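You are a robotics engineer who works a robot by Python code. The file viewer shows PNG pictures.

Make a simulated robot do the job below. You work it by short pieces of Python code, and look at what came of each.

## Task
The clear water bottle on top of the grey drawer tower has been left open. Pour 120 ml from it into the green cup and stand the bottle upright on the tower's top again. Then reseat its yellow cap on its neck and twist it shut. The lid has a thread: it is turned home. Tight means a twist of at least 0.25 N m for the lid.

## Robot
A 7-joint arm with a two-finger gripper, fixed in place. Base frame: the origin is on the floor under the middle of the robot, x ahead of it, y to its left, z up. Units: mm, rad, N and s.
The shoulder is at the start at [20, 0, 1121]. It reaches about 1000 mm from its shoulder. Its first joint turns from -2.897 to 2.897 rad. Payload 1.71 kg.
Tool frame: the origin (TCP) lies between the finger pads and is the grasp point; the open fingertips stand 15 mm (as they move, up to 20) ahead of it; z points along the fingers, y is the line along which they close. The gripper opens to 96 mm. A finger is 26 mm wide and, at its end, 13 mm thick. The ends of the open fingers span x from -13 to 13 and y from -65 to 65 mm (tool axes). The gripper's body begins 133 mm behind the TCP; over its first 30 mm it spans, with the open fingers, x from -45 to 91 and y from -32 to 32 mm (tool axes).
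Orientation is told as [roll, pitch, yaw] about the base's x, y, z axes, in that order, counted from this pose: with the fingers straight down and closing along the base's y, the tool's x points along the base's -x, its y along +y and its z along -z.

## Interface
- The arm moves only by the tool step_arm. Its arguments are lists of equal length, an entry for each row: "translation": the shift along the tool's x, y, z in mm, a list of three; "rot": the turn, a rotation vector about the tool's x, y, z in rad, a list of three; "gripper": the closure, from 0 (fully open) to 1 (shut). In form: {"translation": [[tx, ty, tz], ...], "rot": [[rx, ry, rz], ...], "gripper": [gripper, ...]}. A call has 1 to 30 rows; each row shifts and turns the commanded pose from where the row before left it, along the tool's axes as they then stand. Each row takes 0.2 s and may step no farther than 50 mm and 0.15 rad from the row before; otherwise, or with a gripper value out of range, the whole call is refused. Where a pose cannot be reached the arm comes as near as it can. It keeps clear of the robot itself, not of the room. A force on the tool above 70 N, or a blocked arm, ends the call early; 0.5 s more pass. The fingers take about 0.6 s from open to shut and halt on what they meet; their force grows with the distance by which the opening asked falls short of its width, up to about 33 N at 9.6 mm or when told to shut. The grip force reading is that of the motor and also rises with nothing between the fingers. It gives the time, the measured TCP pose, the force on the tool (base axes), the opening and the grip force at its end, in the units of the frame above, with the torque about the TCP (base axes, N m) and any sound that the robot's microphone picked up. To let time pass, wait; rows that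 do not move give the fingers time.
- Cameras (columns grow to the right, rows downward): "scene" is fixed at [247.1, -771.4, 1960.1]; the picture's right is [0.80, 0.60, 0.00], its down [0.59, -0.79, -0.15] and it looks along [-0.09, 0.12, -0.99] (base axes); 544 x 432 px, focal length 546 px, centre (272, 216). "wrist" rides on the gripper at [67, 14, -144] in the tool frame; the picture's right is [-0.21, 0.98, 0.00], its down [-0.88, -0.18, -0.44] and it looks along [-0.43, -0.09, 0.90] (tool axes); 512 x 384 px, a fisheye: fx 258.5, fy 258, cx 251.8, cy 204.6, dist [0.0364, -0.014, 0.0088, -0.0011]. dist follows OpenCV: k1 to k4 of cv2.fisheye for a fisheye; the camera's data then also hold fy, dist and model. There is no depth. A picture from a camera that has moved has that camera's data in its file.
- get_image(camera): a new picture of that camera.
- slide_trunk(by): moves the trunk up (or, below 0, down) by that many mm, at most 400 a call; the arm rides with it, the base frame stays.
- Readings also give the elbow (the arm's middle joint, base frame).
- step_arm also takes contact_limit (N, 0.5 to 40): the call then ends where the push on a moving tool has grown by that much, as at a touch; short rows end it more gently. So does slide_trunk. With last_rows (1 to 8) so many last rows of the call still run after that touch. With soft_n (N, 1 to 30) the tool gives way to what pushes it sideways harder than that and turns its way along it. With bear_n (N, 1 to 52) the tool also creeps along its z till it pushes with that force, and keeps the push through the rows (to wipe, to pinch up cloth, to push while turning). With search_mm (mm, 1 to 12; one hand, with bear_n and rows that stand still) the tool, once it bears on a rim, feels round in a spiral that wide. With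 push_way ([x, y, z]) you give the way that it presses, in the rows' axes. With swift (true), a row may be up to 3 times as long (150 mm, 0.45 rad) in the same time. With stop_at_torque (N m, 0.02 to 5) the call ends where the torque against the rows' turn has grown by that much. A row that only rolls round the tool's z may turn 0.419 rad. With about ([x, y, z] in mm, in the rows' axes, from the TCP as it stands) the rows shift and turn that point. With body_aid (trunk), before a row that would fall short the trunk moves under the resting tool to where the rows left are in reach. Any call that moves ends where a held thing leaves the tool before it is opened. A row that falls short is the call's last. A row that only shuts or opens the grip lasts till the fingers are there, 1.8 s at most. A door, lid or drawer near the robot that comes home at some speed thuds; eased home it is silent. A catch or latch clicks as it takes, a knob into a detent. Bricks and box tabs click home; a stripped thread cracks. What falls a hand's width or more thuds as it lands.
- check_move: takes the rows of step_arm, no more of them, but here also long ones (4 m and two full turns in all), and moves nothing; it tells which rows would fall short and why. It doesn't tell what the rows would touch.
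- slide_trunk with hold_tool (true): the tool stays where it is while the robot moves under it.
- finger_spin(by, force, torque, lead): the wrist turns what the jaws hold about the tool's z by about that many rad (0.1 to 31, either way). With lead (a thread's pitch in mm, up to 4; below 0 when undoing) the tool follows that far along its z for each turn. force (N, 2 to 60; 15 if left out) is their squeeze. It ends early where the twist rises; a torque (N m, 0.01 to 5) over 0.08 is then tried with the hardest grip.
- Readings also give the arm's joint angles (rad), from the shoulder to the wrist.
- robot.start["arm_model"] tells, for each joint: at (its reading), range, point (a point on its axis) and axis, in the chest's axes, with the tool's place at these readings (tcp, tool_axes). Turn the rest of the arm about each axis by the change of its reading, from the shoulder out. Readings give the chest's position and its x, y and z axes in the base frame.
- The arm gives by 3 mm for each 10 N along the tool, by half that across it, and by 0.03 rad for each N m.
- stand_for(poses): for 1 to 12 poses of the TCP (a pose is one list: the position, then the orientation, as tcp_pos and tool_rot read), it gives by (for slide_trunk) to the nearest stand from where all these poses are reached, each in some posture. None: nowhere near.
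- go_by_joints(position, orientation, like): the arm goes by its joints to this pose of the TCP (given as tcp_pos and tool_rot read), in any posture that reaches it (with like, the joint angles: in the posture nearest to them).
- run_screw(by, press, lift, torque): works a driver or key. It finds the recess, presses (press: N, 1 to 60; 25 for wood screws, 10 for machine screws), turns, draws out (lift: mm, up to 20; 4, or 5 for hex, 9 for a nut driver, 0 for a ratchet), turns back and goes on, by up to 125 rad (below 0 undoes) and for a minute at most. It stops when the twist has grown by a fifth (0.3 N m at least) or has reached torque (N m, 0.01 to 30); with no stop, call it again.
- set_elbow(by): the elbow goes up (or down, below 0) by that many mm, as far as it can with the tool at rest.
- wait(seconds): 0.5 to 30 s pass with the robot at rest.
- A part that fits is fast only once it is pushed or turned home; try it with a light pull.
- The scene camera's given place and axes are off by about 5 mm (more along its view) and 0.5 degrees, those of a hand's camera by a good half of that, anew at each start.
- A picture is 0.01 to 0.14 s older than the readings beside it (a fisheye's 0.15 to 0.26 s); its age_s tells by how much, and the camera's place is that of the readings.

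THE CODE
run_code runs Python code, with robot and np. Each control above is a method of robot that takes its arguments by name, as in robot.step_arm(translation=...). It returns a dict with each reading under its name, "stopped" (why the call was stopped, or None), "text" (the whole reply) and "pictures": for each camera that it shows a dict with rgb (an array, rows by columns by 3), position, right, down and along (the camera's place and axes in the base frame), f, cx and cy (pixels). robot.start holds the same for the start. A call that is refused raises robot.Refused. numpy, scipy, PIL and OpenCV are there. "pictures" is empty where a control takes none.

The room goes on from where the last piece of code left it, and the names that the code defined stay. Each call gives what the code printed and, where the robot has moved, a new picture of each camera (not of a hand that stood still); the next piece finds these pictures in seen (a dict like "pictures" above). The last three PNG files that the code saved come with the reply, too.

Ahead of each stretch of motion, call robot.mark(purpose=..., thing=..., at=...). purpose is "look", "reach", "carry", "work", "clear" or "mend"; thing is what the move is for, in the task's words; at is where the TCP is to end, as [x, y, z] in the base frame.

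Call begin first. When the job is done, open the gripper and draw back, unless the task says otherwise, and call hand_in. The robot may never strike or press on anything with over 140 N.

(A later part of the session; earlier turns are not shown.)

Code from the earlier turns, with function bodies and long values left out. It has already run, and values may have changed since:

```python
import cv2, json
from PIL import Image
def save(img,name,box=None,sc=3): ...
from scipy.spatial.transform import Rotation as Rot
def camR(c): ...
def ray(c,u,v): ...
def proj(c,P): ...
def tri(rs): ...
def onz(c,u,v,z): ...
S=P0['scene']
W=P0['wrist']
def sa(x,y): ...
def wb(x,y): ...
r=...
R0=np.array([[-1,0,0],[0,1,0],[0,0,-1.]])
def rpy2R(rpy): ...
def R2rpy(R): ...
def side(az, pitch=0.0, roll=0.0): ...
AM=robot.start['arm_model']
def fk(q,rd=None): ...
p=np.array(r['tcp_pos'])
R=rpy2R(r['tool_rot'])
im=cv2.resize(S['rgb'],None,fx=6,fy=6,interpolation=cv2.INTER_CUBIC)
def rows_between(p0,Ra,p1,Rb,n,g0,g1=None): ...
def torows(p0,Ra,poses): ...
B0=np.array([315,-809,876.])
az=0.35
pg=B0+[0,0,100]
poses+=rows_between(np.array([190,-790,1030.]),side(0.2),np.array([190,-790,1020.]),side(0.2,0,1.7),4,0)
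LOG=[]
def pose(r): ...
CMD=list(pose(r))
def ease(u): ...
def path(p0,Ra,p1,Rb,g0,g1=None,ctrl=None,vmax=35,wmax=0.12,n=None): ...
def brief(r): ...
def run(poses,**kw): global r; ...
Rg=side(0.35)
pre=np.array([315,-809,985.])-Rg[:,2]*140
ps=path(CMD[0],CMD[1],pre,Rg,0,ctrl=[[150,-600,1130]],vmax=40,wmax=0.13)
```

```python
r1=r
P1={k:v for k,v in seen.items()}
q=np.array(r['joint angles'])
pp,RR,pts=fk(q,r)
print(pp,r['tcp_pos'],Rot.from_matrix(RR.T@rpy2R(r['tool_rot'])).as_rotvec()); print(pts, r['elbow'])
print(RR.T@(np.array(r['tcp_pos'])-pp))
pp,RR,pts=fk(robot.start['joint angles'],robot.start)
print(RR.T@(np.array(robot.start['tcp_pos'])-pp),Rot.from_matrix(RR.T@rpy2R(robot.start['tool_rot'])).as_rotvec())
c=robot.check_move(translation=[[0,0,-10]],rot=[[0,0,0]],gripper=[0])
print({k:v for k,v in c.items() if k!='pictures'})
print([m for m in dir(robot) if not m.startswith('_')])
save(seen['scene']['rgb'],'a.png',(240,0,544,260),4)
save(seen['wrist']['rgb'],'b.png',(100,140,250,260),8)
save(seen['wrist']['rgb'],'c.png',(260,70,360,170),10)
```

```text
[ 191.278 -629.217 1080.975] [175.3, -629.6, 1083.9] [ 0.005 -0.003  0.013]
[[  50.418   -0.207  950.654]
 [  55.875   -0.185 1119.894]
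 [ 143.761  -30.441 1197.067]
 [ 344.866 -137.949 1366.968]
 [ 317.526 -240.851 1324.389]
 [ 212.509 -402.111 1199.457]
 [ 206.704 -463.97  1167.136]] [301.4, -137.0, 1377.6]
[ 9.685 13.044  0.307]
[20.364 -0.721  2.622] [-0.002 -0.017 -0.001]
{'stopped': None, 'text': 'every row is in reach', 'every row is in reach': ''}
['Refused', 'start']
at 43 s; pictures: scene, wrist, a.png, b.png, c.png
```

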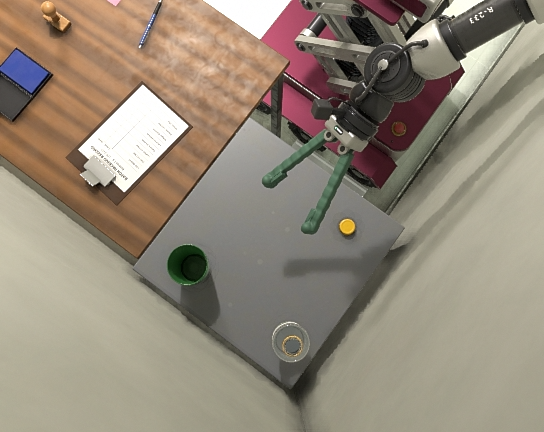

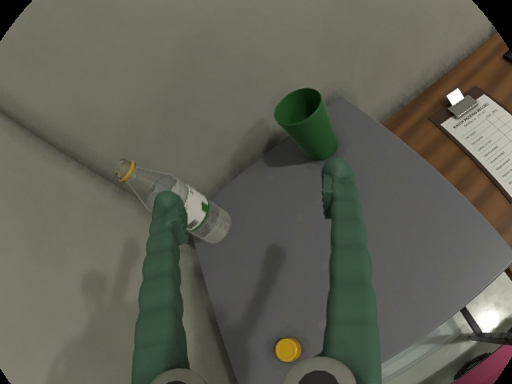

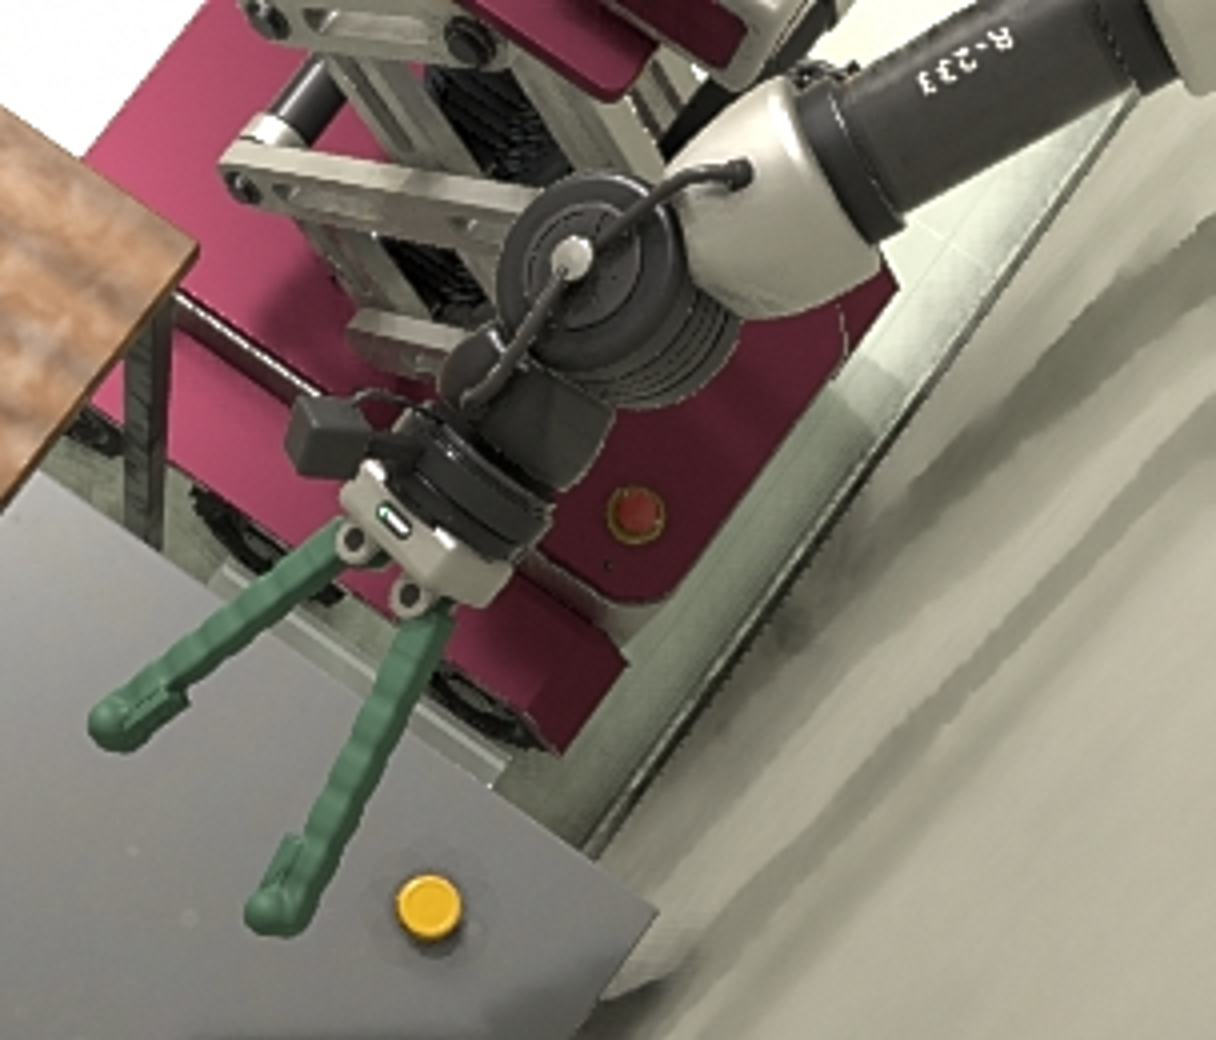

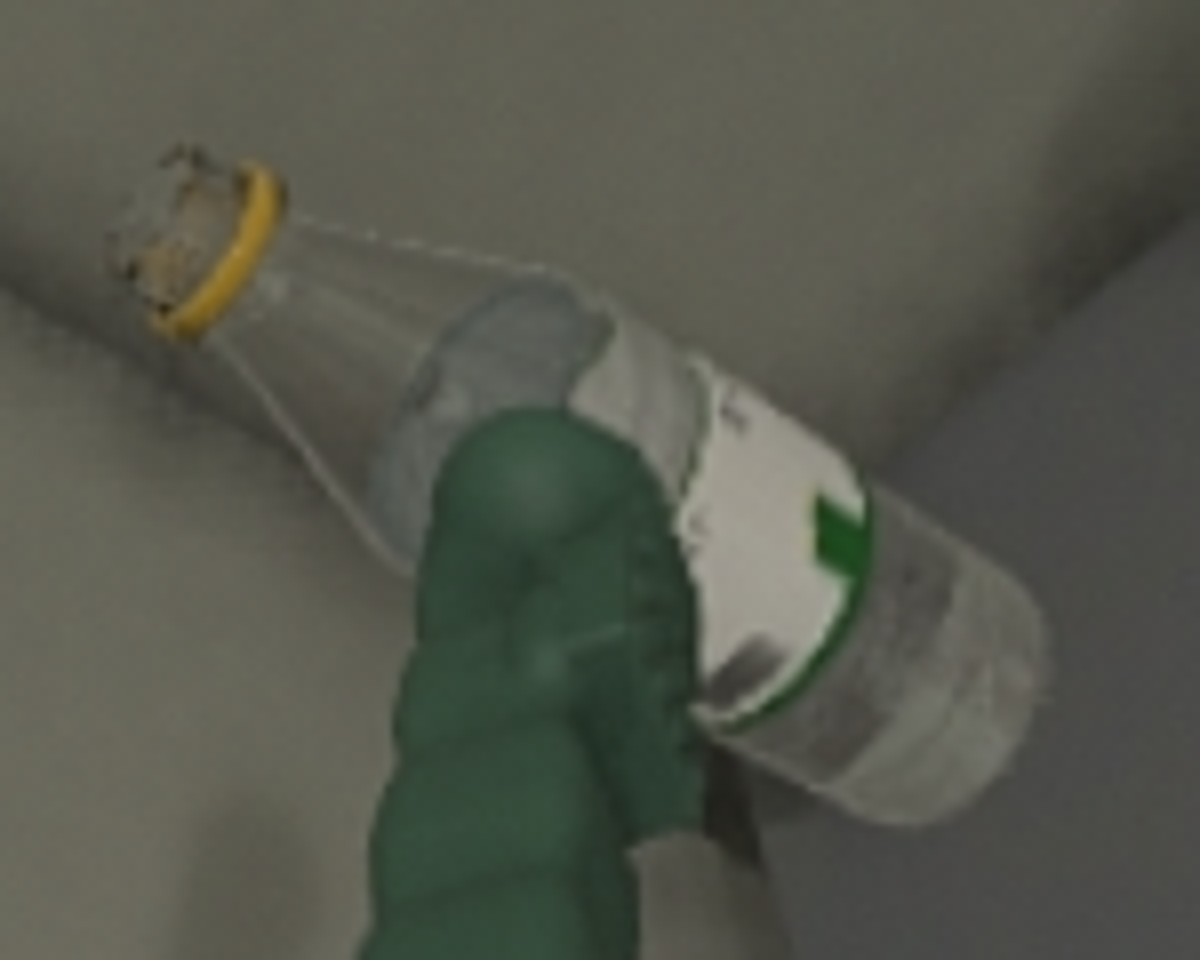

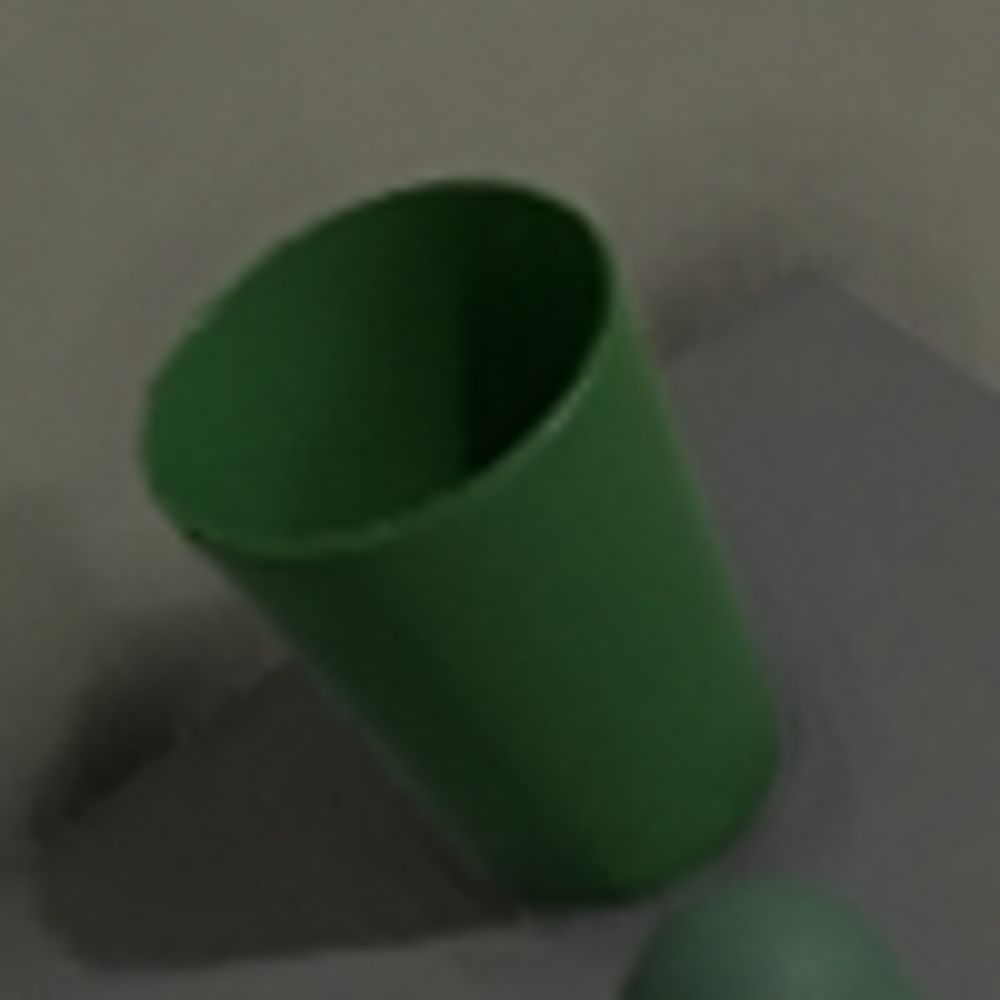

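```python
C0=np.array(robot.start['chest axes']).T;c0=np.array(robot.start['chest position'])
AX=[C0@np.array(a)/np.linalg.norm(a) for a in AM['axis']]
PT=[C0@np.array(a)+c0-np.array([0,0,1121.]) for a in AM['point']]
TC=C0@np.array(AM['tcp'])+c0-np.array([0,0,1121.]); TR=C0@np.array(AM['tool_axes']).T
LIM=np.array(AM['range'])
def fk(q,rd):
    T=np.eye(4);T[:3,:3]=np.array(rd['chest axes']).T;T[:3,3]=rd['chest position']
    pts=[];axs=[]
    for i in range(7):
        pts.append(T[:3,:3]@PT[i]+T[:3,3]);axs.append(T[:3,:3]@AX[i])
        Rr=Rot.from_rotvec(AX[i]*(q[i]-AM['at'][i])).as_matrix()
        M=np.eye(4);M[:3,:3]=Rr;M[:3,3]=PT[i]-Rr@PT[i]
        T=T@M
    return T[:3,:3]@TC+T[:3,3],T[:3,:3]@TR,np.array(pts),np.array(axs)
for rd in (robot.start,r1):
    pp,RR,pts,_=fk(rd['joint angles'],rd);print(pp-rd['tcp_pos'],Rot.from_matrix(RR.T@rpy2R(rd['tool_rot'])).as_rotvec(),pts[3])
def jac(q,rd):
    p,R,pts,axs=fk(q,rd)
    return p,R,np.vstack([np.cross(axs,p-pts).T/1000,axs.T]),pts
def ik(q,p1,R1,rd,qn=None,kn=0,it=30,w=None):
    q=np.array(q,float); Wi=np.diag(1/np.array(w if w is not None else np.ones(7)))
    for i in range(it):
        p,R,J,pts=jac(q,rd)
        e=np.r_[(p1-p)/1000,Rot.from_matrix(R1@R.T).as_rotvec()]
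        Ji=Wi@J.T@np.linalg.inv(J@Wi@J.T+1e-5*np.eye(6))
        dq=Ji@e
        if qn is not None: dq+=(np.eye(7)-Ji@J)@(kn*(qn-q))
        q+=dq*min(1,0.2/max(np.abs(dq).max(),1e-9))
    return q
q=np.array(robot.start['joint angles'])
for i,(p_,R_,g) in enumerate(ps):
    q=ik(q,p_,R_,robot.start,it=6)
    if i%2==0: print(i+1,p_.round(0),q,fk(q,robot.start)[2][3].round(0))
```

```text
[0.123 1.349 1.207] [-0.002 -0.    -0.001] [ -34.874 -237.037 1445.918]
[-1.727  1.061 -0.071] [-0.001  0.001 -0.001] [ 322.247 -137.205 1372.305]
1 [ -68. -573. 1235.] [ 1.704  0.539  0.045  1.009 -0.041  1.586 -1.675] [ -34. -236. 1446.]
3 [ -55. -575. 1229.] [ 1.674  0.498  0.05   1.1   -0.069  1.49  -1.68 ] [ -26. -224. 1456.]
5 [ -31. -578. 1217.] [ 1.62   0.435  0.059  1.248 -0.127  1.322 -1.68 ] [ -12. -203. 1470.]
7 [   1. -583. 1200.] [ 1.544  0.372  0.068  1.424 -0.222  1.105 -1.657] [   3. -181. 1482.]
9 [  37. -590. 1179.] [ 1.443  0.326  0.062  1.604 -0.382  0.86  -1.58 ] [  19. -163. 1491.]
11 [  76. -599. 1154.] [ 1.296  0.315  0.     1.774 -0.662  0.613 -1.387] [  39. -154. 1493.]
13 [ 115. -610. 1127.] [ 1.045  0.355 -0.205  1.919 -1.184  0.4   -0.938] [  76. -154. 1487.]
15 [ 152. -622. 1099.] [ 0.907  0.448 -0.304  2.023 -2.051  0.419 -0.157] [ 114. -169. 1470.]
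17 [ 185. -634. 1071.] [ 0.979  0.56  -0.18   2.077 -2.486  0.688  0.125] [ 128. -207. 1444.]
19 [ 213. -647. 1045.] [ 0.999  0.696 -0.155  2.079 -2.712  0.931  0.198] [ 147. -243. 1408.]
21 [ 236. -659. 1021.] [ 1.004  0.827 -0.172  2.041 -2.863  1.119  0.202] [ 165. -274. 1369.]
23 [ 253. -668. 1002.] [ 1.007  0.932 -0.199  1.985 -2.966  1.244  0.186] [ 176. -295. 1334.]
25 [ 263. -675.  990.] [ 1.009  1.002 -0.222  1.936 -3.03   1.315  0.169] [ 183. -307. 1310.]
27 [ 267. -677.  985.] [ 1.009  1.026 -0.231  1.917 -3.051  1.338  0.162] [ 185. -311. 1301.]
at 43 s; pictures: none, as the robot has not moved
```

```python
def selfmotion(q,rd,n=14,sgn=1,step=0.15):
    q=np.array(q,float);p,R,J,pts=jac(q,rd);out=[];prev=None
    for k in range(n):
        _,_,J,pts=jac(q,rd); out.append((q.copy(),pts[3].copy()))
        nv=np.linalg.svd(J)[2][-1]
        if prev is None: nv*=np.sign(nv[2])*sgn
        else: nv*=np.sign(nv@prev)
        prev=nv
        q=ik(q+nv*step,p,R,rd,it=5)
    return out
sm=selfmotion(r1['joint angles'],r1,n=22)
for q,e in sm: print(q,e.round(0))
def sim(q,poses,rd,every=3):
    for i,(p_,R_,g) in enumerate(poses):
        q=ik(q,p_,R_,rd,it=6)
        if i%every==0 or i==len(poses)-1:
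            pts=fk(q,rd)[2];print(i+1,p_.round(0),q.round(2),'elbow',pts[3].round(0),'wrist',pts[5].round(0))
    return q
p,R=pose(r1)
pa=path(p,R,pre,Rg,0)+path(pre,Rg,np.array([315,-809,980.]),Rg,0)
pb=path(np.array([315,-809,980.]),Rg,np.array([190,-790,1030.]),side(0.2,0,1.0),0)+path(np.array([190,-790,1030.]),side(0.2,0,1.0),np.array([190,-790,1020.]),side(0.2,0,1.6),0)
for k in (10,14):
    print('start',k)
    q=sim(sm[k][0],pa,r1);q=sim(q,pb,r1)
```

```text
[ 0.34   0.848 -1.216  2.1   -0.428 -0.428 -1.492] [ 322. -137. 1372.]
[ 0.361  0.81  -1.171  2.1   -0.348 -0.41  -1.601] [ 311. -139. 1383.]
[ 0.383  0.774 -1.126  2.1   -0.267 -0.396 -1.71 ] [ 301. -141. 1393.]
[ 0.407  0.742 -1.08   2.1   -0.184 -0.387 -1.818] [ 290. -144. 1401.]
[ 0.433  0.711 -1.034  2.1   -0.1   -0.381 -1.927] [ 280. -146. 1409.]
[ 0.462  0.682 -0.986  2.1   -0.017 -0.379 -2.034] [ 270. -149. 1416.]
[ 0.493  0.654 -0.936  2.1    0.066 -0.38  -2.141] [ 259. -151. 1423.]
[ 0.528  0.627 -0.882  2.1    0.147 -0.384 -2.246] [ 249. -154. 1429.]
[ 0.567  0.602 -0.824  2.1    0.226 -0.391 -2.349] [ 238. -157. 1434.]
[ 0.61   0.577 -0.762  2.1    0.302 -0.402 -2.449] [ 226. -161. 1440.]
[ 0.66   0.554 -0.693  2.1    0.374 -0.415 -2.546] [ 215. -164. 1445.]
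[ 0.714  0.532 -0.619  2.1    0.442 -0.432 -2.639] [ 202. -168. 1449.]
[ 0.775  0.512 -0.539  2.1    0.504 -0.451 -2.727] [ 190. -172. 1453.]
[ 0.842  0.495 -0.453  2.1    0.559 -0.472 -2.809] [ 178. -176. 1456.]
[ 0.913  0.48  -0.362  2.1    0.609 -0.496 -2.884] [ 165. -180. 1459.]
[ 0.989  0.469 -0.267  2.1    0.653 -0.521 -2.955] [ 152. -185. 1461.]
[ 1.069  0.461 -0.168  2.1    0.691 -0.547 -3.02 ] [ 140. -189. 1463.]
[ 1.15   0.457 -0.067  2.1    0.725 -0.575 -3.08 ] [ 127. -194. 1464.]
[ 1.234  0.456  0.036  2.1    0.755 -0.603 -3.137] [ 114. -199. 1464.]
[ 1.318  0.459  0.14   2.1    0.781 -0.634 -3.191] [ 101. -204. 1464.]
[ 1.403  0.467  0.245  2.1    0.803 -0.665 -3.243] [  88. -209. 1462.]
[ 1.487  0.479  0.35   2.1    0.824 -0.699 -3.293] [  74. -215. 1461.]
start 10
1 [ 177. -631. 1082.] [ 0.66  0.57 -0.69  2.1   0.37 -0.44 -2.55] elbow [ 218. -167. 1441.] wrist [ 195. -402. 1197.]
4 [ 203. -644. 1054.] [ 0.71  0.7  -0.62  2.13  0.25 -0.75 -2.52] elbow [ 241. -201. 1406.] wrist [ 196. -400. 1134.]
7 [ 239. -663. 1015.] [ 0.74  0.94 -0.61  2.07  0.17 -1.13 -2.54] elbow [ 278. -248. 1329.] wrist [ 189. -413. 1046.]
10 [ 265. -676.  987.] [ 0.77  1.11 -0.62  1.97  0.14 -1.34 -2.59] elbow [ 294. -275. 1267.] wrist [ 180. -434.  989.]
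13 [ 279. -712.  984.] [ 0.79  1.15 -0.63  1.83  0.13 -1.26 -2.6 ] elbow [ 290. -286. 1252.] wrist [ 191. -470.  984.]
16 [ 311. -799.  980.] [ 0.87  1.25 -0.62  1.46  0.13 -1.01 -2.61] elbow [ 273. -315. 1212.] wrist [ 223. -558.  980.]
17 [ 315. -809.  980.] [ 0.89  1.27 -0.62  1.41  0.13 -0.98 -2.61] elbow [ 271. -318. 1206.] wrist [ 227. -568.  980.]
1 [ 313. -809.  981.] [ 0.89  1.26 -0.61  1.41  0.13 -0.99 -2.6 ] elbow [ 269. -319. 1208.] wrist [ 225. -567.  980.]
4 [ 287. -805.  991.] [ 0.94  1.21 -0.54  1.48  0.11 -1.03 -2.46] elbow [ 251. -325. 1229.] wrist [ 207. -561.  988.]
7 [ 245. -798. 1008.] [ 1.04  1.12 -0.44  1.57  0.08 -1.07 -2.22] elbow [ 218. -333. 1261.] wrist [ 178. -550. 1003.]
10 [ 207. -793. 1023.] [ 1.13  1.04 -0.34  1.64  0.05 -1.09 -1.99] elbow [ 184. -336. 1290.] wrist [ 151. -542. 1021.]
13 [ 190. -790. 1030.] [ 1.18  1.01 -0.3   1.67  0.03 -1.08 -1.89] elbow [ 168. -337. 1302.] wrist [ 139. -538. 1030.]
16 [ 190. -790. 1027.] [ 1.23  1.   -0.23  1.67  0.02 -1.09 -1.76] elbow [ 154. -341. 1303.] wrist [ 139. -538. 1027.]
19 [ 190. -790. 1022.] [ 1.31  1.   -0.11  1.67  0.01 -1.1  -1.53] elbow [ 131. -348. 1303.] wrist [ 139. -538. 1022.]
21 [ 190. -790. 1020.] [ 1.33  1.01 -0.08  1.66  0.   -1.1  -1.46] elbow [ 124. -350. 1303.] wrist [ 139. -538. 1020.]
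start 14
1 [ 177. -631. 1082.] [ 0.91  0.49 -0.35  2.1   0.59 -0.52 -2.88] elbow [ 168. -184. 1456.] wrist [ 195. -402. 1197.]
4 [ 203. -644. 1054.] [ 0.97  0.62 -0.28  2.13  0.37 -0.81 -2.79] elbow [ 183. -223. 1424.] wrist [ 196. -400. 1134.]
7 [ 239. -663. 1015.] [ 0.98  0.85 -0.3   2.07  0.17 -1.17 -2.8 ] elbow [ 213. -277. 1357.] wrist [ 189. -413. 1046.]
10 [ 265. -676.  987.] [ 0.99  1.01 -0.33  1.97  0.06 -1.37 -2.85] elbow [ 228. -307. 1301.] wrist [ 180. -434.  989.]
13 [ 279. -712.  984.] [ 1.    1.06 -0.34  1.83  0.05 -1.29 -2.85] elbow [ 228. -316. 1284.] wrist [ 191. -470.  984.]
16 [ 311. -799.  980.] [ 1.04  1.17 -0.33  1.46  0.06 -1.03 -2.85] elbow [ 223. -338. 1240.] wrist [ 223. -558.  980.]
17 [ 315. -809.  980.] [ 1.05  1.19 -0.33  1.41  0.06 -1.   -2.85] elbow [ 222. -341. 1233.] wrist [ 227. -568.  980.]
1 [ 313. -809.  981.] [ 1.05  1.19 -0.32  1.41  0.05 -1.01 -2.84] elbow [ 220. -342. 1235.] wrist [ 225. -567.  980.]
4 [ 287. -805.  991.] [ 1.11  1.14 -0.25  1.48  0.04 -1.05 -2.69] elbow [ 199. -346. 1251.] wrist [ 207. -561.  988.]
7 [ 245. -798. 1008.] [ 1.22  1.07 -0.15  1.57  0.02 -1.09 -2.45] elbow [ 162. -351. 1277.] wrist [ 178. -550. 1003.]
10 [ 207. -793. 1023.] [ 1.33  1.01 -0.05  1.64 -0.   -1.09 -2.22] elbow [ 125. -351. 1301.] wrist [ 151. -542. 1021.]
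13 [ 190. -790. 1030.] [ 1.38  0.98 -0.01  1.67 -0.01 -1.09 -2.12] elbow [ 109. -349. 1311.] wrist [ 139. -538. 1030.]
16 [ 190. -790. 1027.] [ 1.42  0.99  0.06  1.67 -0.02 -1.09 -1.98] elbow [  95. -353. 1308.] wrist [ 139. -538. 1027.]
19 [ 190. -790. 1022.] [ 1.5   1.01  0.18  1.67 -0.04 -1.1  -1.75] elbow [  71. -359. 1302.] wrist [ 139. -538. 1022.]
21 [ 190. -790. 1020.] [ 1.53  1.02  0.21  1.66 -0.05 -1.1  -1.68] elbow [  64. -361. 1300.] wrist [ 139. -538. 1020.]
at 43 s; pictures: none, as the robot has not moved
```

```python
for az in (0.35,0.55,0.75):
    Rg_=side(az);pg=np.array([315,-809,980.]);pre_=pg-Rg_[:,2]*110
    q=sm[8][0]
    for p_,R_,g in path(p,R,pre_,Rg_,0): q=ik(q,p_,R_,r1,it=6)
    q2=q
    for p_,R_,g in path(pre_,Rg_,pg,Rg_,0): q2=ik(q2,p_,R_,r1,it=6)
    print('az',az)
    for nm,qq in (('pre',q),('grasp',q2)):
        a=selfmotion(qq,r1,n=5,sgn=-1,step=0.2)[::-1]+selfmotion(qq,r1,n=5,step=0.2)[1:]
        for x,e in a[::2]: print(' ',nm,x.round(2),e.round(0))
W1=P1['wrist'];S1=P1['scene']
def b1(x,y): return (100+x/8-.5,140+y/8-.5)
def c1(x,y): return (260+x/10-.5,70+y/10-.5)
print('ring',*tri([ray(S,260+518/16-.5,310+572/16-.5),ray(W1,*b1(212,248))]))
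print('cuprim',*tri([ray(S,*sa(271,659)),ray(W1,*c1(378,368))]))
print('cap',*tri([ray(S,*sa(909,507)),ray(W1,288,350.5)]),*tri([ray(W,*wb(728,657)),ray(W1,288,350.5)]))
print('cornerA',*tri([ray(S,*sa(52,672)),ray(W1,*c1(818,275))]))
```

```text
az 0.35
  pre [ 0.46  1.58 -1.2   1.85  0.29 -1.15 -1.95] [ 381. -211. 1099.]
  pre [ 0.56  1.39 -0.99  1.85  0.24 -1.21 -2.21] [ 360. -239. 1168.]
  pre [ 0.69  1.23 -0.77  1.85  0.18 -1.26 -2.45] [ 321. -268. 1224.]
  pre [ 0.86  1.12 -0.53  1.85  0.11 -1.29 -2.69] [ 271. -297. 1264.]
  pre [ 1.05  1.05 -0.27  1.85  0.04 -1.31 -2.9 ] [ 215. -322. 1287.]
  grasp [ 0.63  1.62 -1.26  1.41  0.29 -0.87 -1.98] [ 340. -265. 1083.]
  grasp [ 0.7   1.46 -1.02  1.41  0.24 -0.92 -2.23] [ 324. -284. 1139.]
  grasp [ 0.81  1.33 -0.77  1.41  0.17 -0.97 -2.48] [ 293. -306. 1186.]
  grasp [ 0.95  1.23 -0.5   1.41  0.1  -0.99 -2.71] [ 252. -328. 1219.]
  grasp [ 1.11  1.17 -0.23  1.41  0.03 -1.   -2.93] [ 204. -349. 1239.]
az 0.55
  pre [ 0.65  1.54 -1.15  1.8   0.13 -1.44 -1.97] [ 338. -270. 1114.]
  pre [ 0.75  1.36 -0.94  1.8   0.   -1.46 -2.21] [ 309. -293. 1179.]
  pre [ 0.88  1.22 -0.72  1.8  -0.12 -1.45 -2.44] [ 265. -315. 1230.]
  pre [ 1.05  1.11 -0.47  1.8  -0.23 -1.41 -2.66] [ 211. -335. 1265.]
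  pre [ 1.24  1.05 -0.21  1.8  -0.32 -1.35 -2.86] [ 152. -350. 1285.]
  grasp [ 0.74  1.59 -1.21  1.37  0.14 -1.12 -1.96] [ 310. -297. 1095.]
  grasp [ 0.82  1.44 -0.96  1.37  0.01 -1.13 -2.19] [ 288. -315. 1148.]
  grasp [ 0.94  1.31 -0.7   1.37 -0.11 -1.12 -2.41] [ 253. -334. 1191.]
  grasp [ 1.08  1.23 -0.42  1.37 -0.22 -1.09 -2.62] [ 208. -352. 1221.]
  grasp [ 1.24  1.18 -0.15  1.37 -0.32 -1.05 -2.82] [ 159. -368. 1236.]
az 0.75
  pre [ 0.84  1.52 -1.12  1.65 -0.05 -1.65 -2.01] [ 282. -322. 1122.]
  pre [ 0.93  1.36 -0.91  1.65 -0.23 -1.62 -2.22] [ 251. -338. 1179.]
  pre [ 1.06  1.23 -0.68  1.65 -0.39 -1.55 -2.42] [ 207. -352. 1224.]
  pre [ 1.22  1.14 -0.43  1.65 -0.54 -1.46 -2.6 ] [ 154. -363. 1255.]
  pre [ 1.4   1.09 -0.16  1.65 -0.67 -1.35 -2.77] [  97. -370. 1272.]
  grasp [ 0.87  1.57 -1.16  1.26 -0.01 -1.31 -1.96] [ 269. -331. 1101.]
  grasp [ 0.95  1.44 -0.91  1.26 -0.19 -1.29 -2.16] [ 246. -345. 1148.]
  grasp [ 1.07  1.33 -0.64  1.26 -0.35 -1.24 -2.34] [ 210. -359. 1185.]
  grasp [ 1.2   1.25 -0.37  1.26 -0.51 -1.17 -2.51] [ 167. -372. 1209.]
  grasp [ 1.36  1.22 -0.09  1.26 -0.65 -1.07 -2.68] [ 119. -383. 1221.]
ring [ 310.612 -809.884 1080.572] [3.6, 3.6]
cuprim [  85.922 -810.932  979.334] [1.1, 1.1]
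cap [ 276.551 -569.687  896.061] [2.4, 2.4] [ 280.147 -573.042  883.584] [0.4, 0.4]
cornerA [ -12.134 -884.976  878.045] [0.1, 0.1]
at 43 s; pictures: none, as the robot has not moved
```

```python
robot.mark(purpose='mend',thing='elbow away from the wall',at=r1['tcp_pos'])
r=robot.set_elbow(by=65)
print(r['text'])
print(fk(r['joint angles'],r)[2][3])
```

```text
t: 44.5
tcp_pos: [176.5, -629.1, 1084.4]
tool_rot: [-0.686, 0.932, 0.69]
wrist_force: [0.6, -0.3, -0.1]
torque: [-0.02, 0.03, 0.01]
finger_gap: 96.1
grip_force: 0.0
joint angles: [0.574, 0.593, -0.81, 2.098, 0.251, -0.393, -2.381]
elbow: [210.9, -159.3, 1438.3]
trunk travel left (down, up): [-199.0, 186.0]
chest position: [18.2, -0.3, 1120.5]
chest axes: [[0.9999, -0.0002, -0.0168], [0.0002, 1.0, 0.0], [0.0168, 0.0, 0.9999]]
stops so far: 1
[ 235.61  -157.154 1436.037]
at 44 s; pictures: scene, wrist
```

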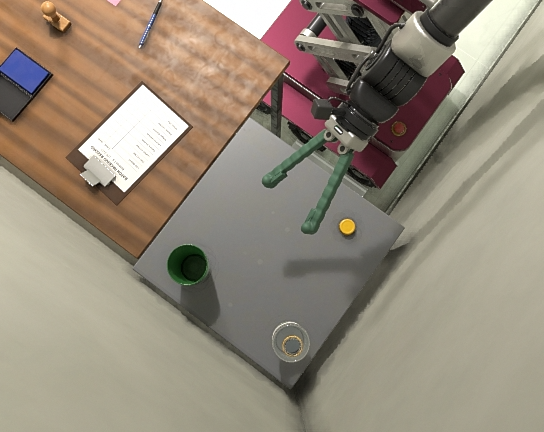

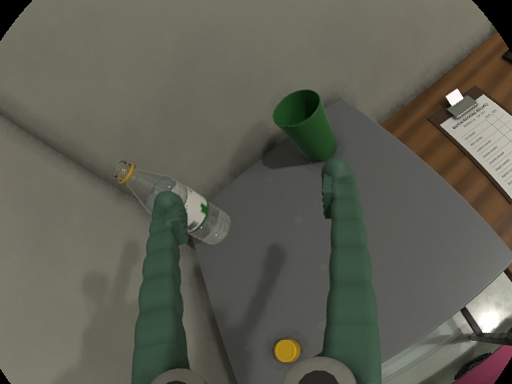

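```python
CMD[:]=pose(r)
AZ=0.75
Rg=side(AZ)
pre=np.array([310,-810,980.])-Rg[:,2]*105
ps=path(CMD[0],CMD[1],pre,Rg,0,vmax=30,wmax=0.12)
print(len(ps),pre)
q=sim(np.array(r['joint angles']),ps,r,every=2)
def elb(r): return fk(r['joint angles'],r)[2][3].round(0)
robot.mark(purpose='reach',thing='clear water bottle',at=[310,-810,978])
run(ps[:6]); print('elbow',elb(r),r['chest position'])
if not r['stopped'] and elb(r)[0]<265:
    run(ps[6:]); print('elbow',elb(r),r['chest position'])
```

```text
14 [ 238.428 -733.173  980.   ]
1 [ 177. -631. 1083.] [ 0.58  0.6  -0.8   2.1   0.24 -0.41 -2.38] elbow [ 236. -160. 1434.] wrist [ 194. -402. 1199.]
3 [ 184. -641. 1072.] [ 0.67  0.63 -0.72  2.12  0.13 -0.58 -2.35] elbow [ 231. -182. 1425.] wrist [ 182. -405. 1174.]
5 [ 195. -659. 1054.] [ 0.78  0.72 -0.65  2.11 -0.02 -0.83 -2.33] elbow [ 231. -221. 1399.] wrist [ 159. -417. 1131.]
7 [ 207. -681. 1032.] [ 0.89  0.86 -0.63  2.05 -0.17 -1.11 -2.34] elbow [ 231. -267. 1355.] wrist [ 129. -441. 1082.]
9 [ 220. -703. 1010.] [ 0.97  1.01 -0.63  1.92 -0.28 -1.33 -2.37] elbow [ 224. -309. 1303.] wrist [ 100. -477. 1036.]
11 [ 231. -721.  992.] [ 1.04  1.14 -0.64  1.77 -0.36 -1.47 -2.41] elbow [ 212. -338. 1257.] wrist [  77. -515. 1001.]
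13 [ 238. -732.  982.] [ 1.08  1.21 -0.65  1.65 -0.41 -1.53 -2.43] elbow [ 202. -353. 1229.] wrist [  65. -541.  982.]
14 [ 238. -733.  980.] [ 1.09  1.23 -0.66  1.64 -0.41 -1.54 -2.43] elbow [ 201. -355. 1225.] wrist [  63. -545.  980.]
{'t': 46.7, 'tcp_pos': [197.0, -669.3, 1041.9], 'tool_rot': [-0.888, 1.168, 0.874], 'wrist_force': [0.0, 0.0, 1.0], 'torque': [-0.01, 0.02, 0.0], 'finger_gap': 96.1, 'grip_force': 0.0, 'joint angles': [0.84, 0.791, -0.642, 2.098, -0.112, -0.983, -2.313], 'elbow': [205.5, -243.1, 1380.4]}
err [-3.9  0.8 -1.4] [ 0.002 -0.001  0.007]
elbow [ 230. -244. 1378.] [17.8, -0.4, 1120.6]
{'t': 49.2, 'tcp_pos': [235.4, -734.4, 979.4], 'tool_rot': [-1.808, 1.562, 0.511], 'wrist_force': [0.7, -0.3, -0.6], 'torque': [-0.04, -0.05, 0.01], 'finger_gap': 96.1, 'grip_force': 0.0, 'joint angles': [1.073, 1.237, -0.682, 1.641, -0.394, -1.555, -2.409], 'elbow': [183.8, -355.0, 1226.5]}
err [-3.  -1.2 -0.6] [-0.002  0.002  0.009]
elbow [ 204. -354. 1221.] [17.9, -0.4, 1120.5]
at 49 s; pictures: scene, wrist
```

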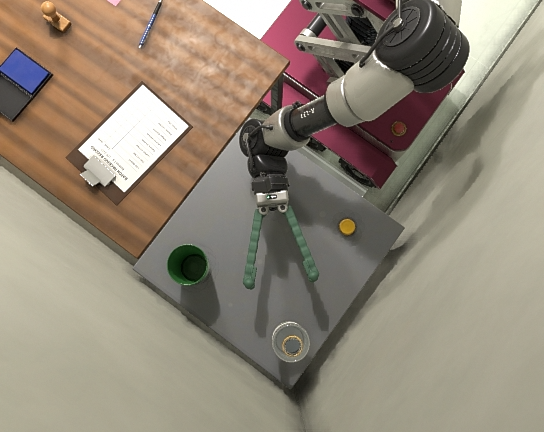

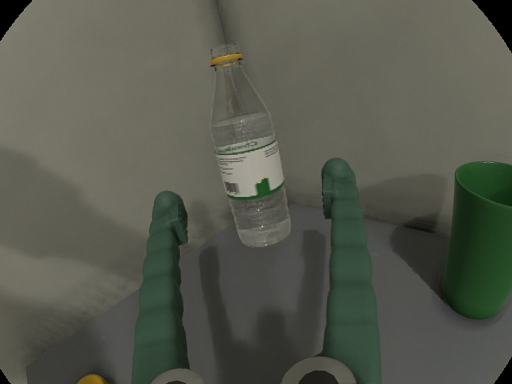

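```python
r2=r;P2=dict(seen);W2=P2['wrist'];S2=P2['scene']
def avgimg(cam,n=6):
    ims=[robot.get_image(camera=cam)['pictures'][cam] for i in range(n)]
    c=dict(ims[-1]);c['rgb']=np.clip(np.mean([i['rgb'].astype(float) for i in ims],0)+.5,0,255).astype(np.uint8);return c
W2=avgimg('wrist');S2=avgimg('scene')
def rect(c,o,ex,ey,xr,yr,s=4,grid=10,gain=1.6):
    xs=np.arange(xr[0],xr[1],1/s);ys=np.arange(yr[1],yr[0],-1/s)
    X,Y=np.meshgrid(xs,ys)
    P=np.array(o)[None]+X.reshape(-1,1)*np.array(ex)[None]+Y.reshape(-1,1)*np.array(ey)[None]
    uv=proj(c,P).astype(np.float32)
    im=cv2.remap(c['rgb'],uv[:,0].reshape(X.shape),uv[:,1].reshape(X.shape),cv2.INTER_CUBIC)
    im=np.clip(im.astype(float)*gain,0,255).astype(np.uint8)
    if grid:
        for x in np.arange(np.ceil(xr[0]/grid)*grid,xr[1],grid):
            for y in np.arange(np.ceil(yr[0]/grid)*grid,yr[1],grid):
                cv2.circle(im,(int(round((x-xr[0])*s)),int(round((yr[1]-y)*s))),1,(255,0,0) if x!=0 else (0,0,255),-1)
        for x in np.arange(np.ceil(xr[0]/grid)*grid,xr[1],grid): cv2.putText(im,'%g'%x,(int((x-xr[0])*s)-8,12),0,0.35,(255,255,0),1)
        for y in np.arange(np.ceil(yr[0]/grid)*grid,yr[1],grid): cv2.putText(im,'%g'%y,(0,int((yr[1]-y)*s)+4),0,0.35,(255,255,0),1)
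    return im
def vrect(c,xy,xr,zr,**k):
    d=np.r_[np.array(xy)-c['position'][:2],0];d/=np.linalg.norm(d)
    ex=np.cross(d,[0,0,1.])
    print('view',d,'ex',ex,'cam',c['position'],'dist',np.linalg.norm(np.array(xy)-c['position'][:2]))
    return rect(c,[xy[0],xy[1],0],ex,[0,0,1.],xr,zr,**k)
Image.fromarray(vrect(W2,(310,-810),(-60,60),(850,1120),s=5)).save('a.png')
save(W2['rgb'],'b.png',(190,30,310,260),6)
Image.fromarray(vrect(W2,(85,-811),(-60,60),(850,1020),s=5)).save('c.png')
```

```text
view [ 0.726 -0.688  0.   ] ex [-0.688 -0.726  0.   ] cam [ 127.2 -636.7 1046. ] dist 251.89031343027065
view [-0.235 -0.972  0.   ] ex [-0.972  0.235  0.   ] cam [ 127.2 -636.7 1046. ] dist 179.33580233740273
at 49 s; pictures: a.png, b.png, c.png
```

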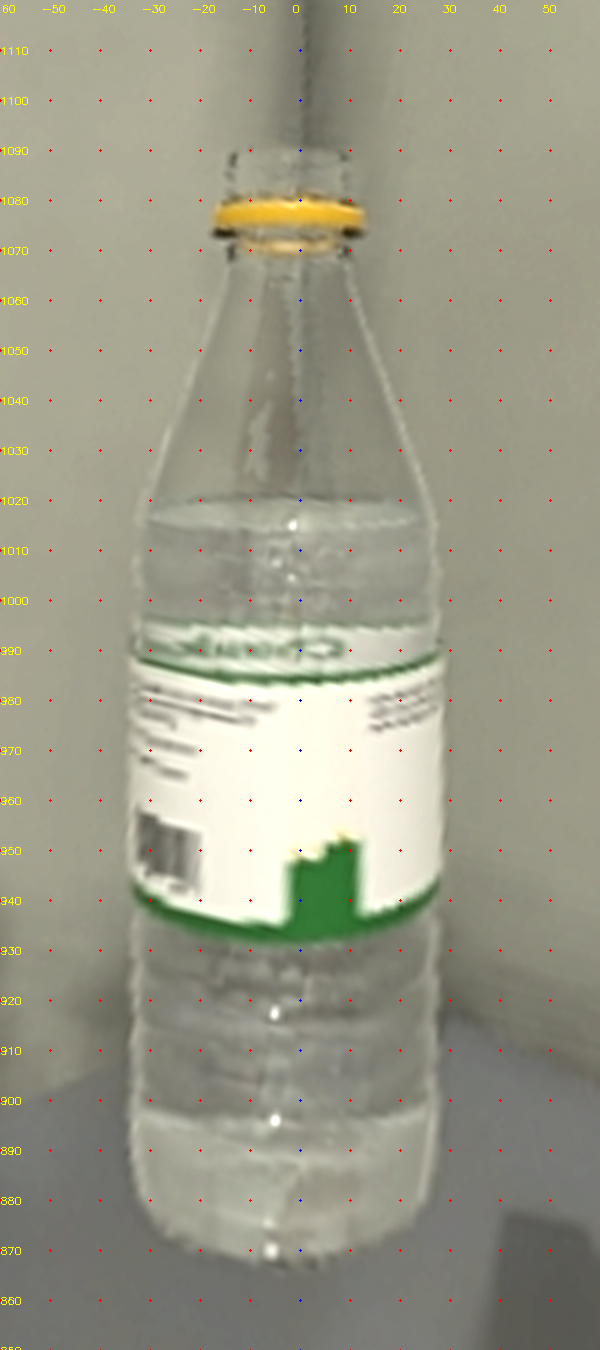

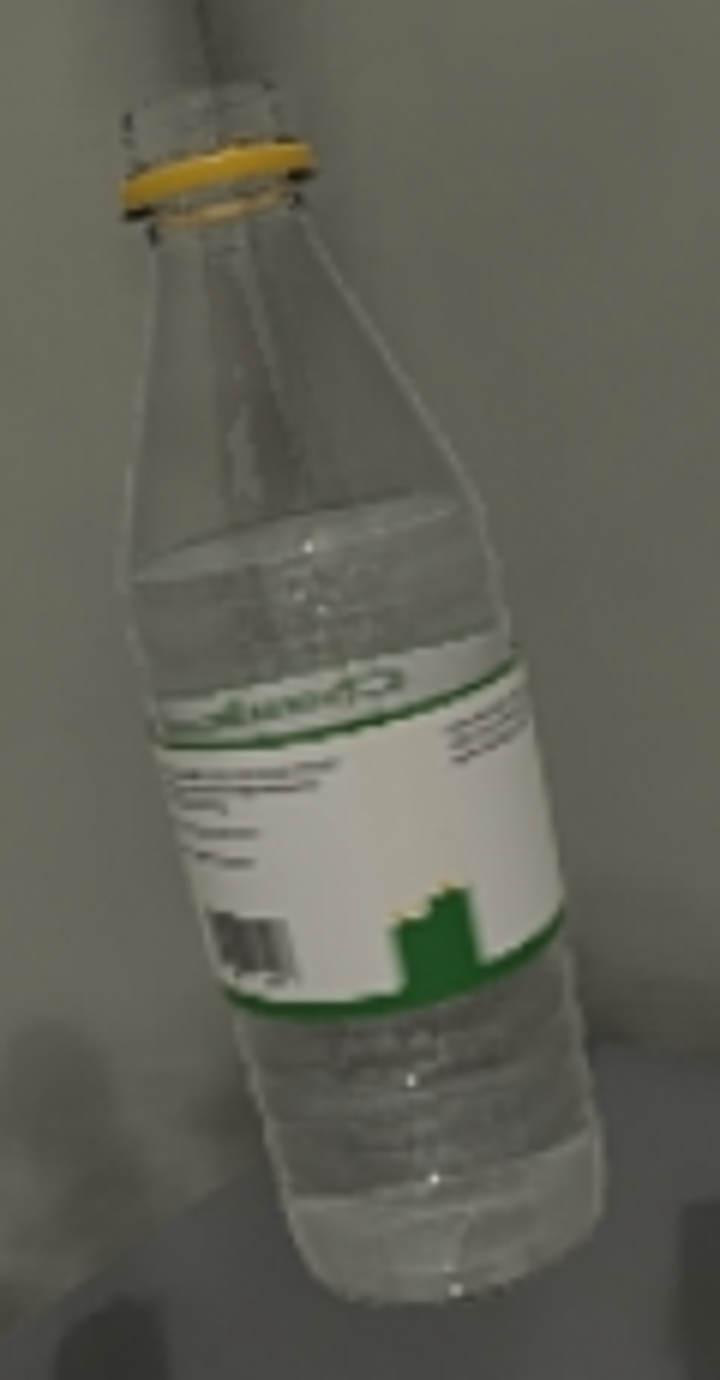

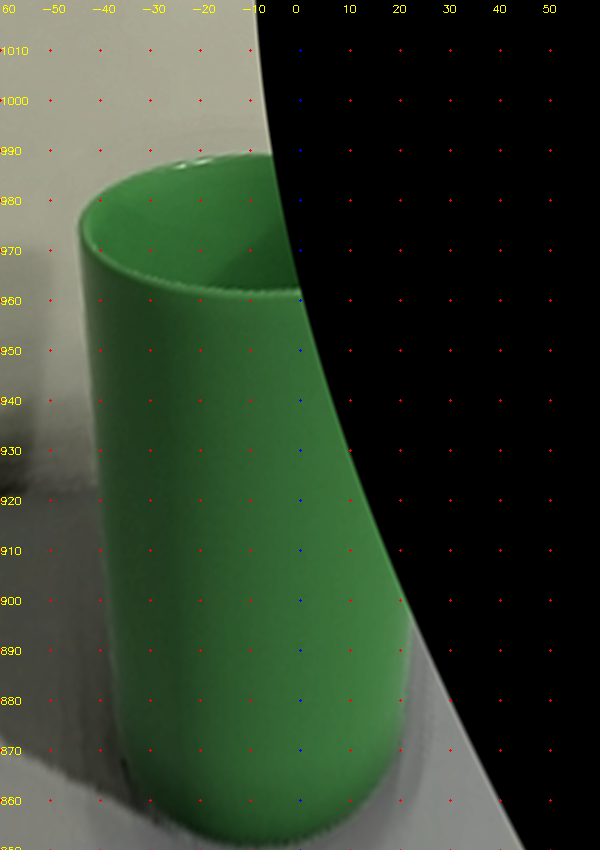

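```python
def zoom(c,box,sc,gain=1.0,name=None,step=10):
    x0,y0,x1,y1=box
    im=cv2.resize(c['rgb'][y0:y1,x0:x1],None,fx=sc,fy=sc,interpolation=cv2.INTER_CUBIC)
    im=np.clip(im.astype(float)*gain,0,255).astype(np.uint8)
    for x in range(int(np.ceil(x0/step)*step),x1,step):
        cv2.putText(im,str(x),(int((x-x0+.5)*sc)-10,10),0,0.35,(255,255,0),1)
        for y in range(int(np.ceil(y0/step)*step),y1,step):
            cv2.circle(im,(int((x-x0+.5)*sc),int((y-y0+.5)*sc)),1,(255,0,0),-1)
    for y in range(int(np.ceil(y0/step)*step),y1,step): cv2.putText(im,str(y),(0,int((y-y0+.5)*sc)+4),0,0.35,(255,255,0),1)
    if name: Image.fromarray(im).save(name)
    return im
zoom(S2,(225,170,335,300),9,1.3,'a.png')
zoom(W2,(130,140,380,290),5,2.0,'b.png')
zoom(W1,(330,20,512,290),5,1.5,'c.png')
```

```text
at 49 s; pictures: a.png, b.png, c.png
```

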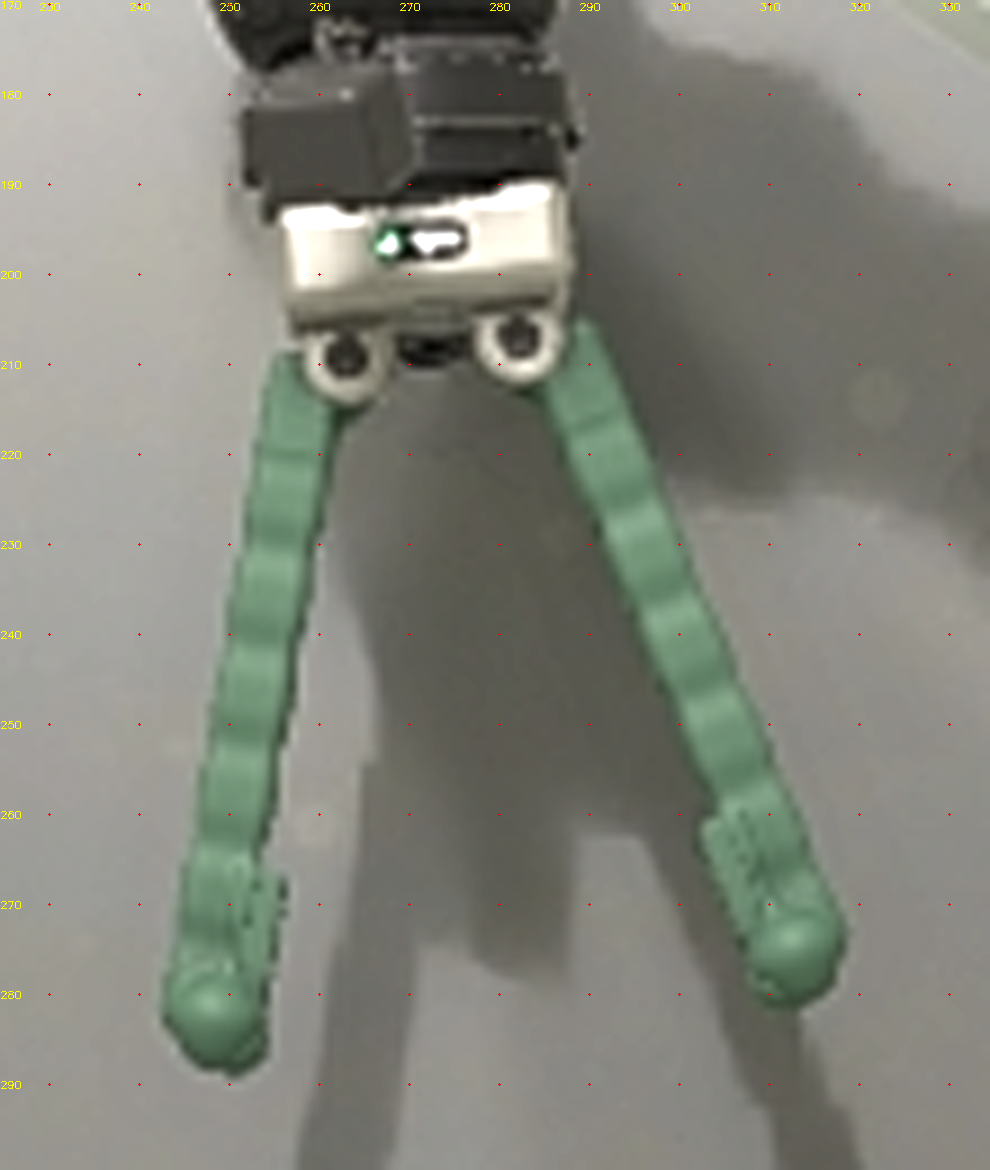

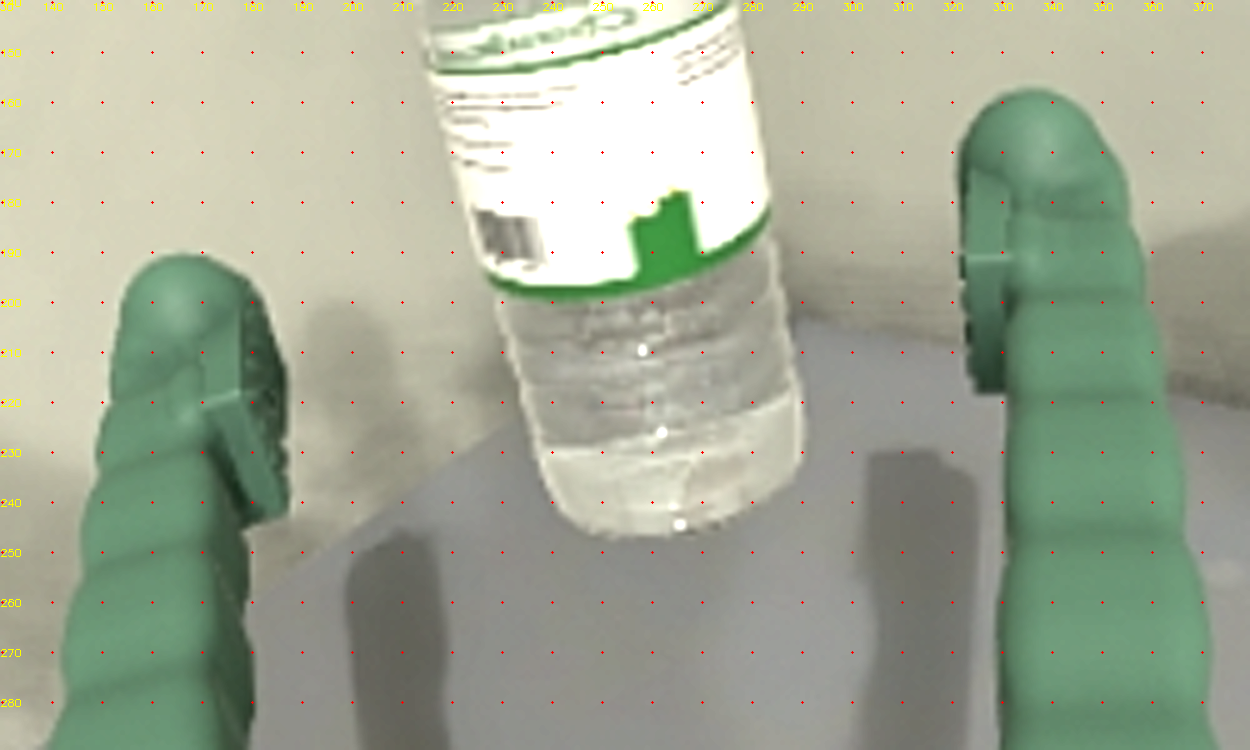

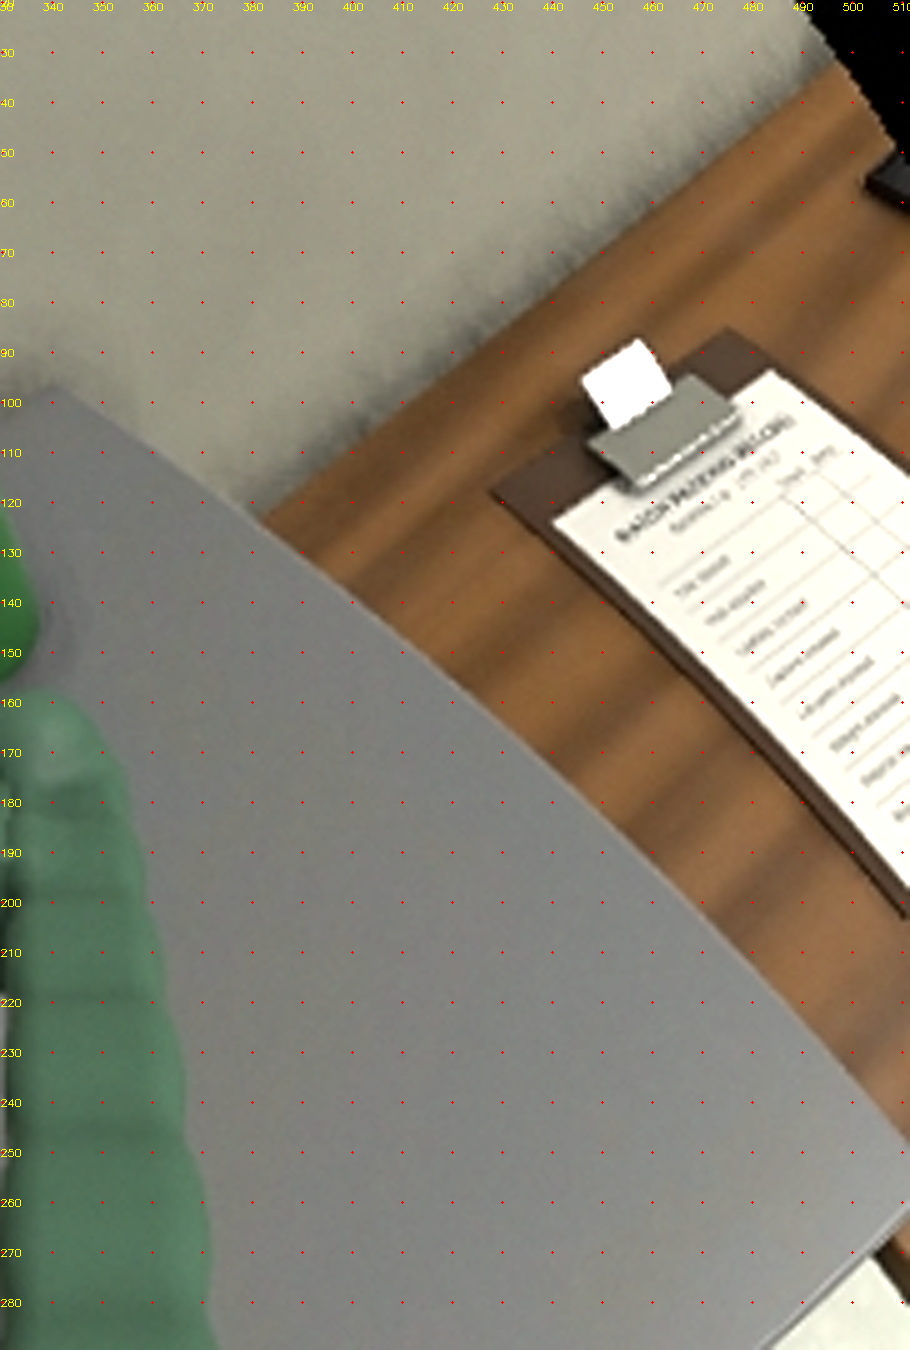

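```python
a=zoom(S2,(60,75,300,300),5,1.0,'a.png')
b=zoom(W,(115,10,375,300),4,1.3,'b.png')
im1=zoom(S1,(250,160,340,245),7,1.3);im2=zoom(S,(130,0,220,100),7,1.3)
im3=zoom(W2,(10,340,120,384),7,2.0);im4=zoom(W1,(265,328,310,372),7,1.5)
can=np.zeros((1020,1270,3),np.uint8)
can[:im1.shape[0],:im1.shape[1]]=im1;can[:im2.shape[0],635:635+im2.shape[1]]=im2
can[705:705+im3.shape[0],:im3.shape[1]]=im3;can[705:705+im4.shape[0],800:800+im4.shape[1]]=im4
Image.fromarray(can).save('c.png')
```

```text
at 49 s; pictures: a.png, b.png, c.png
```

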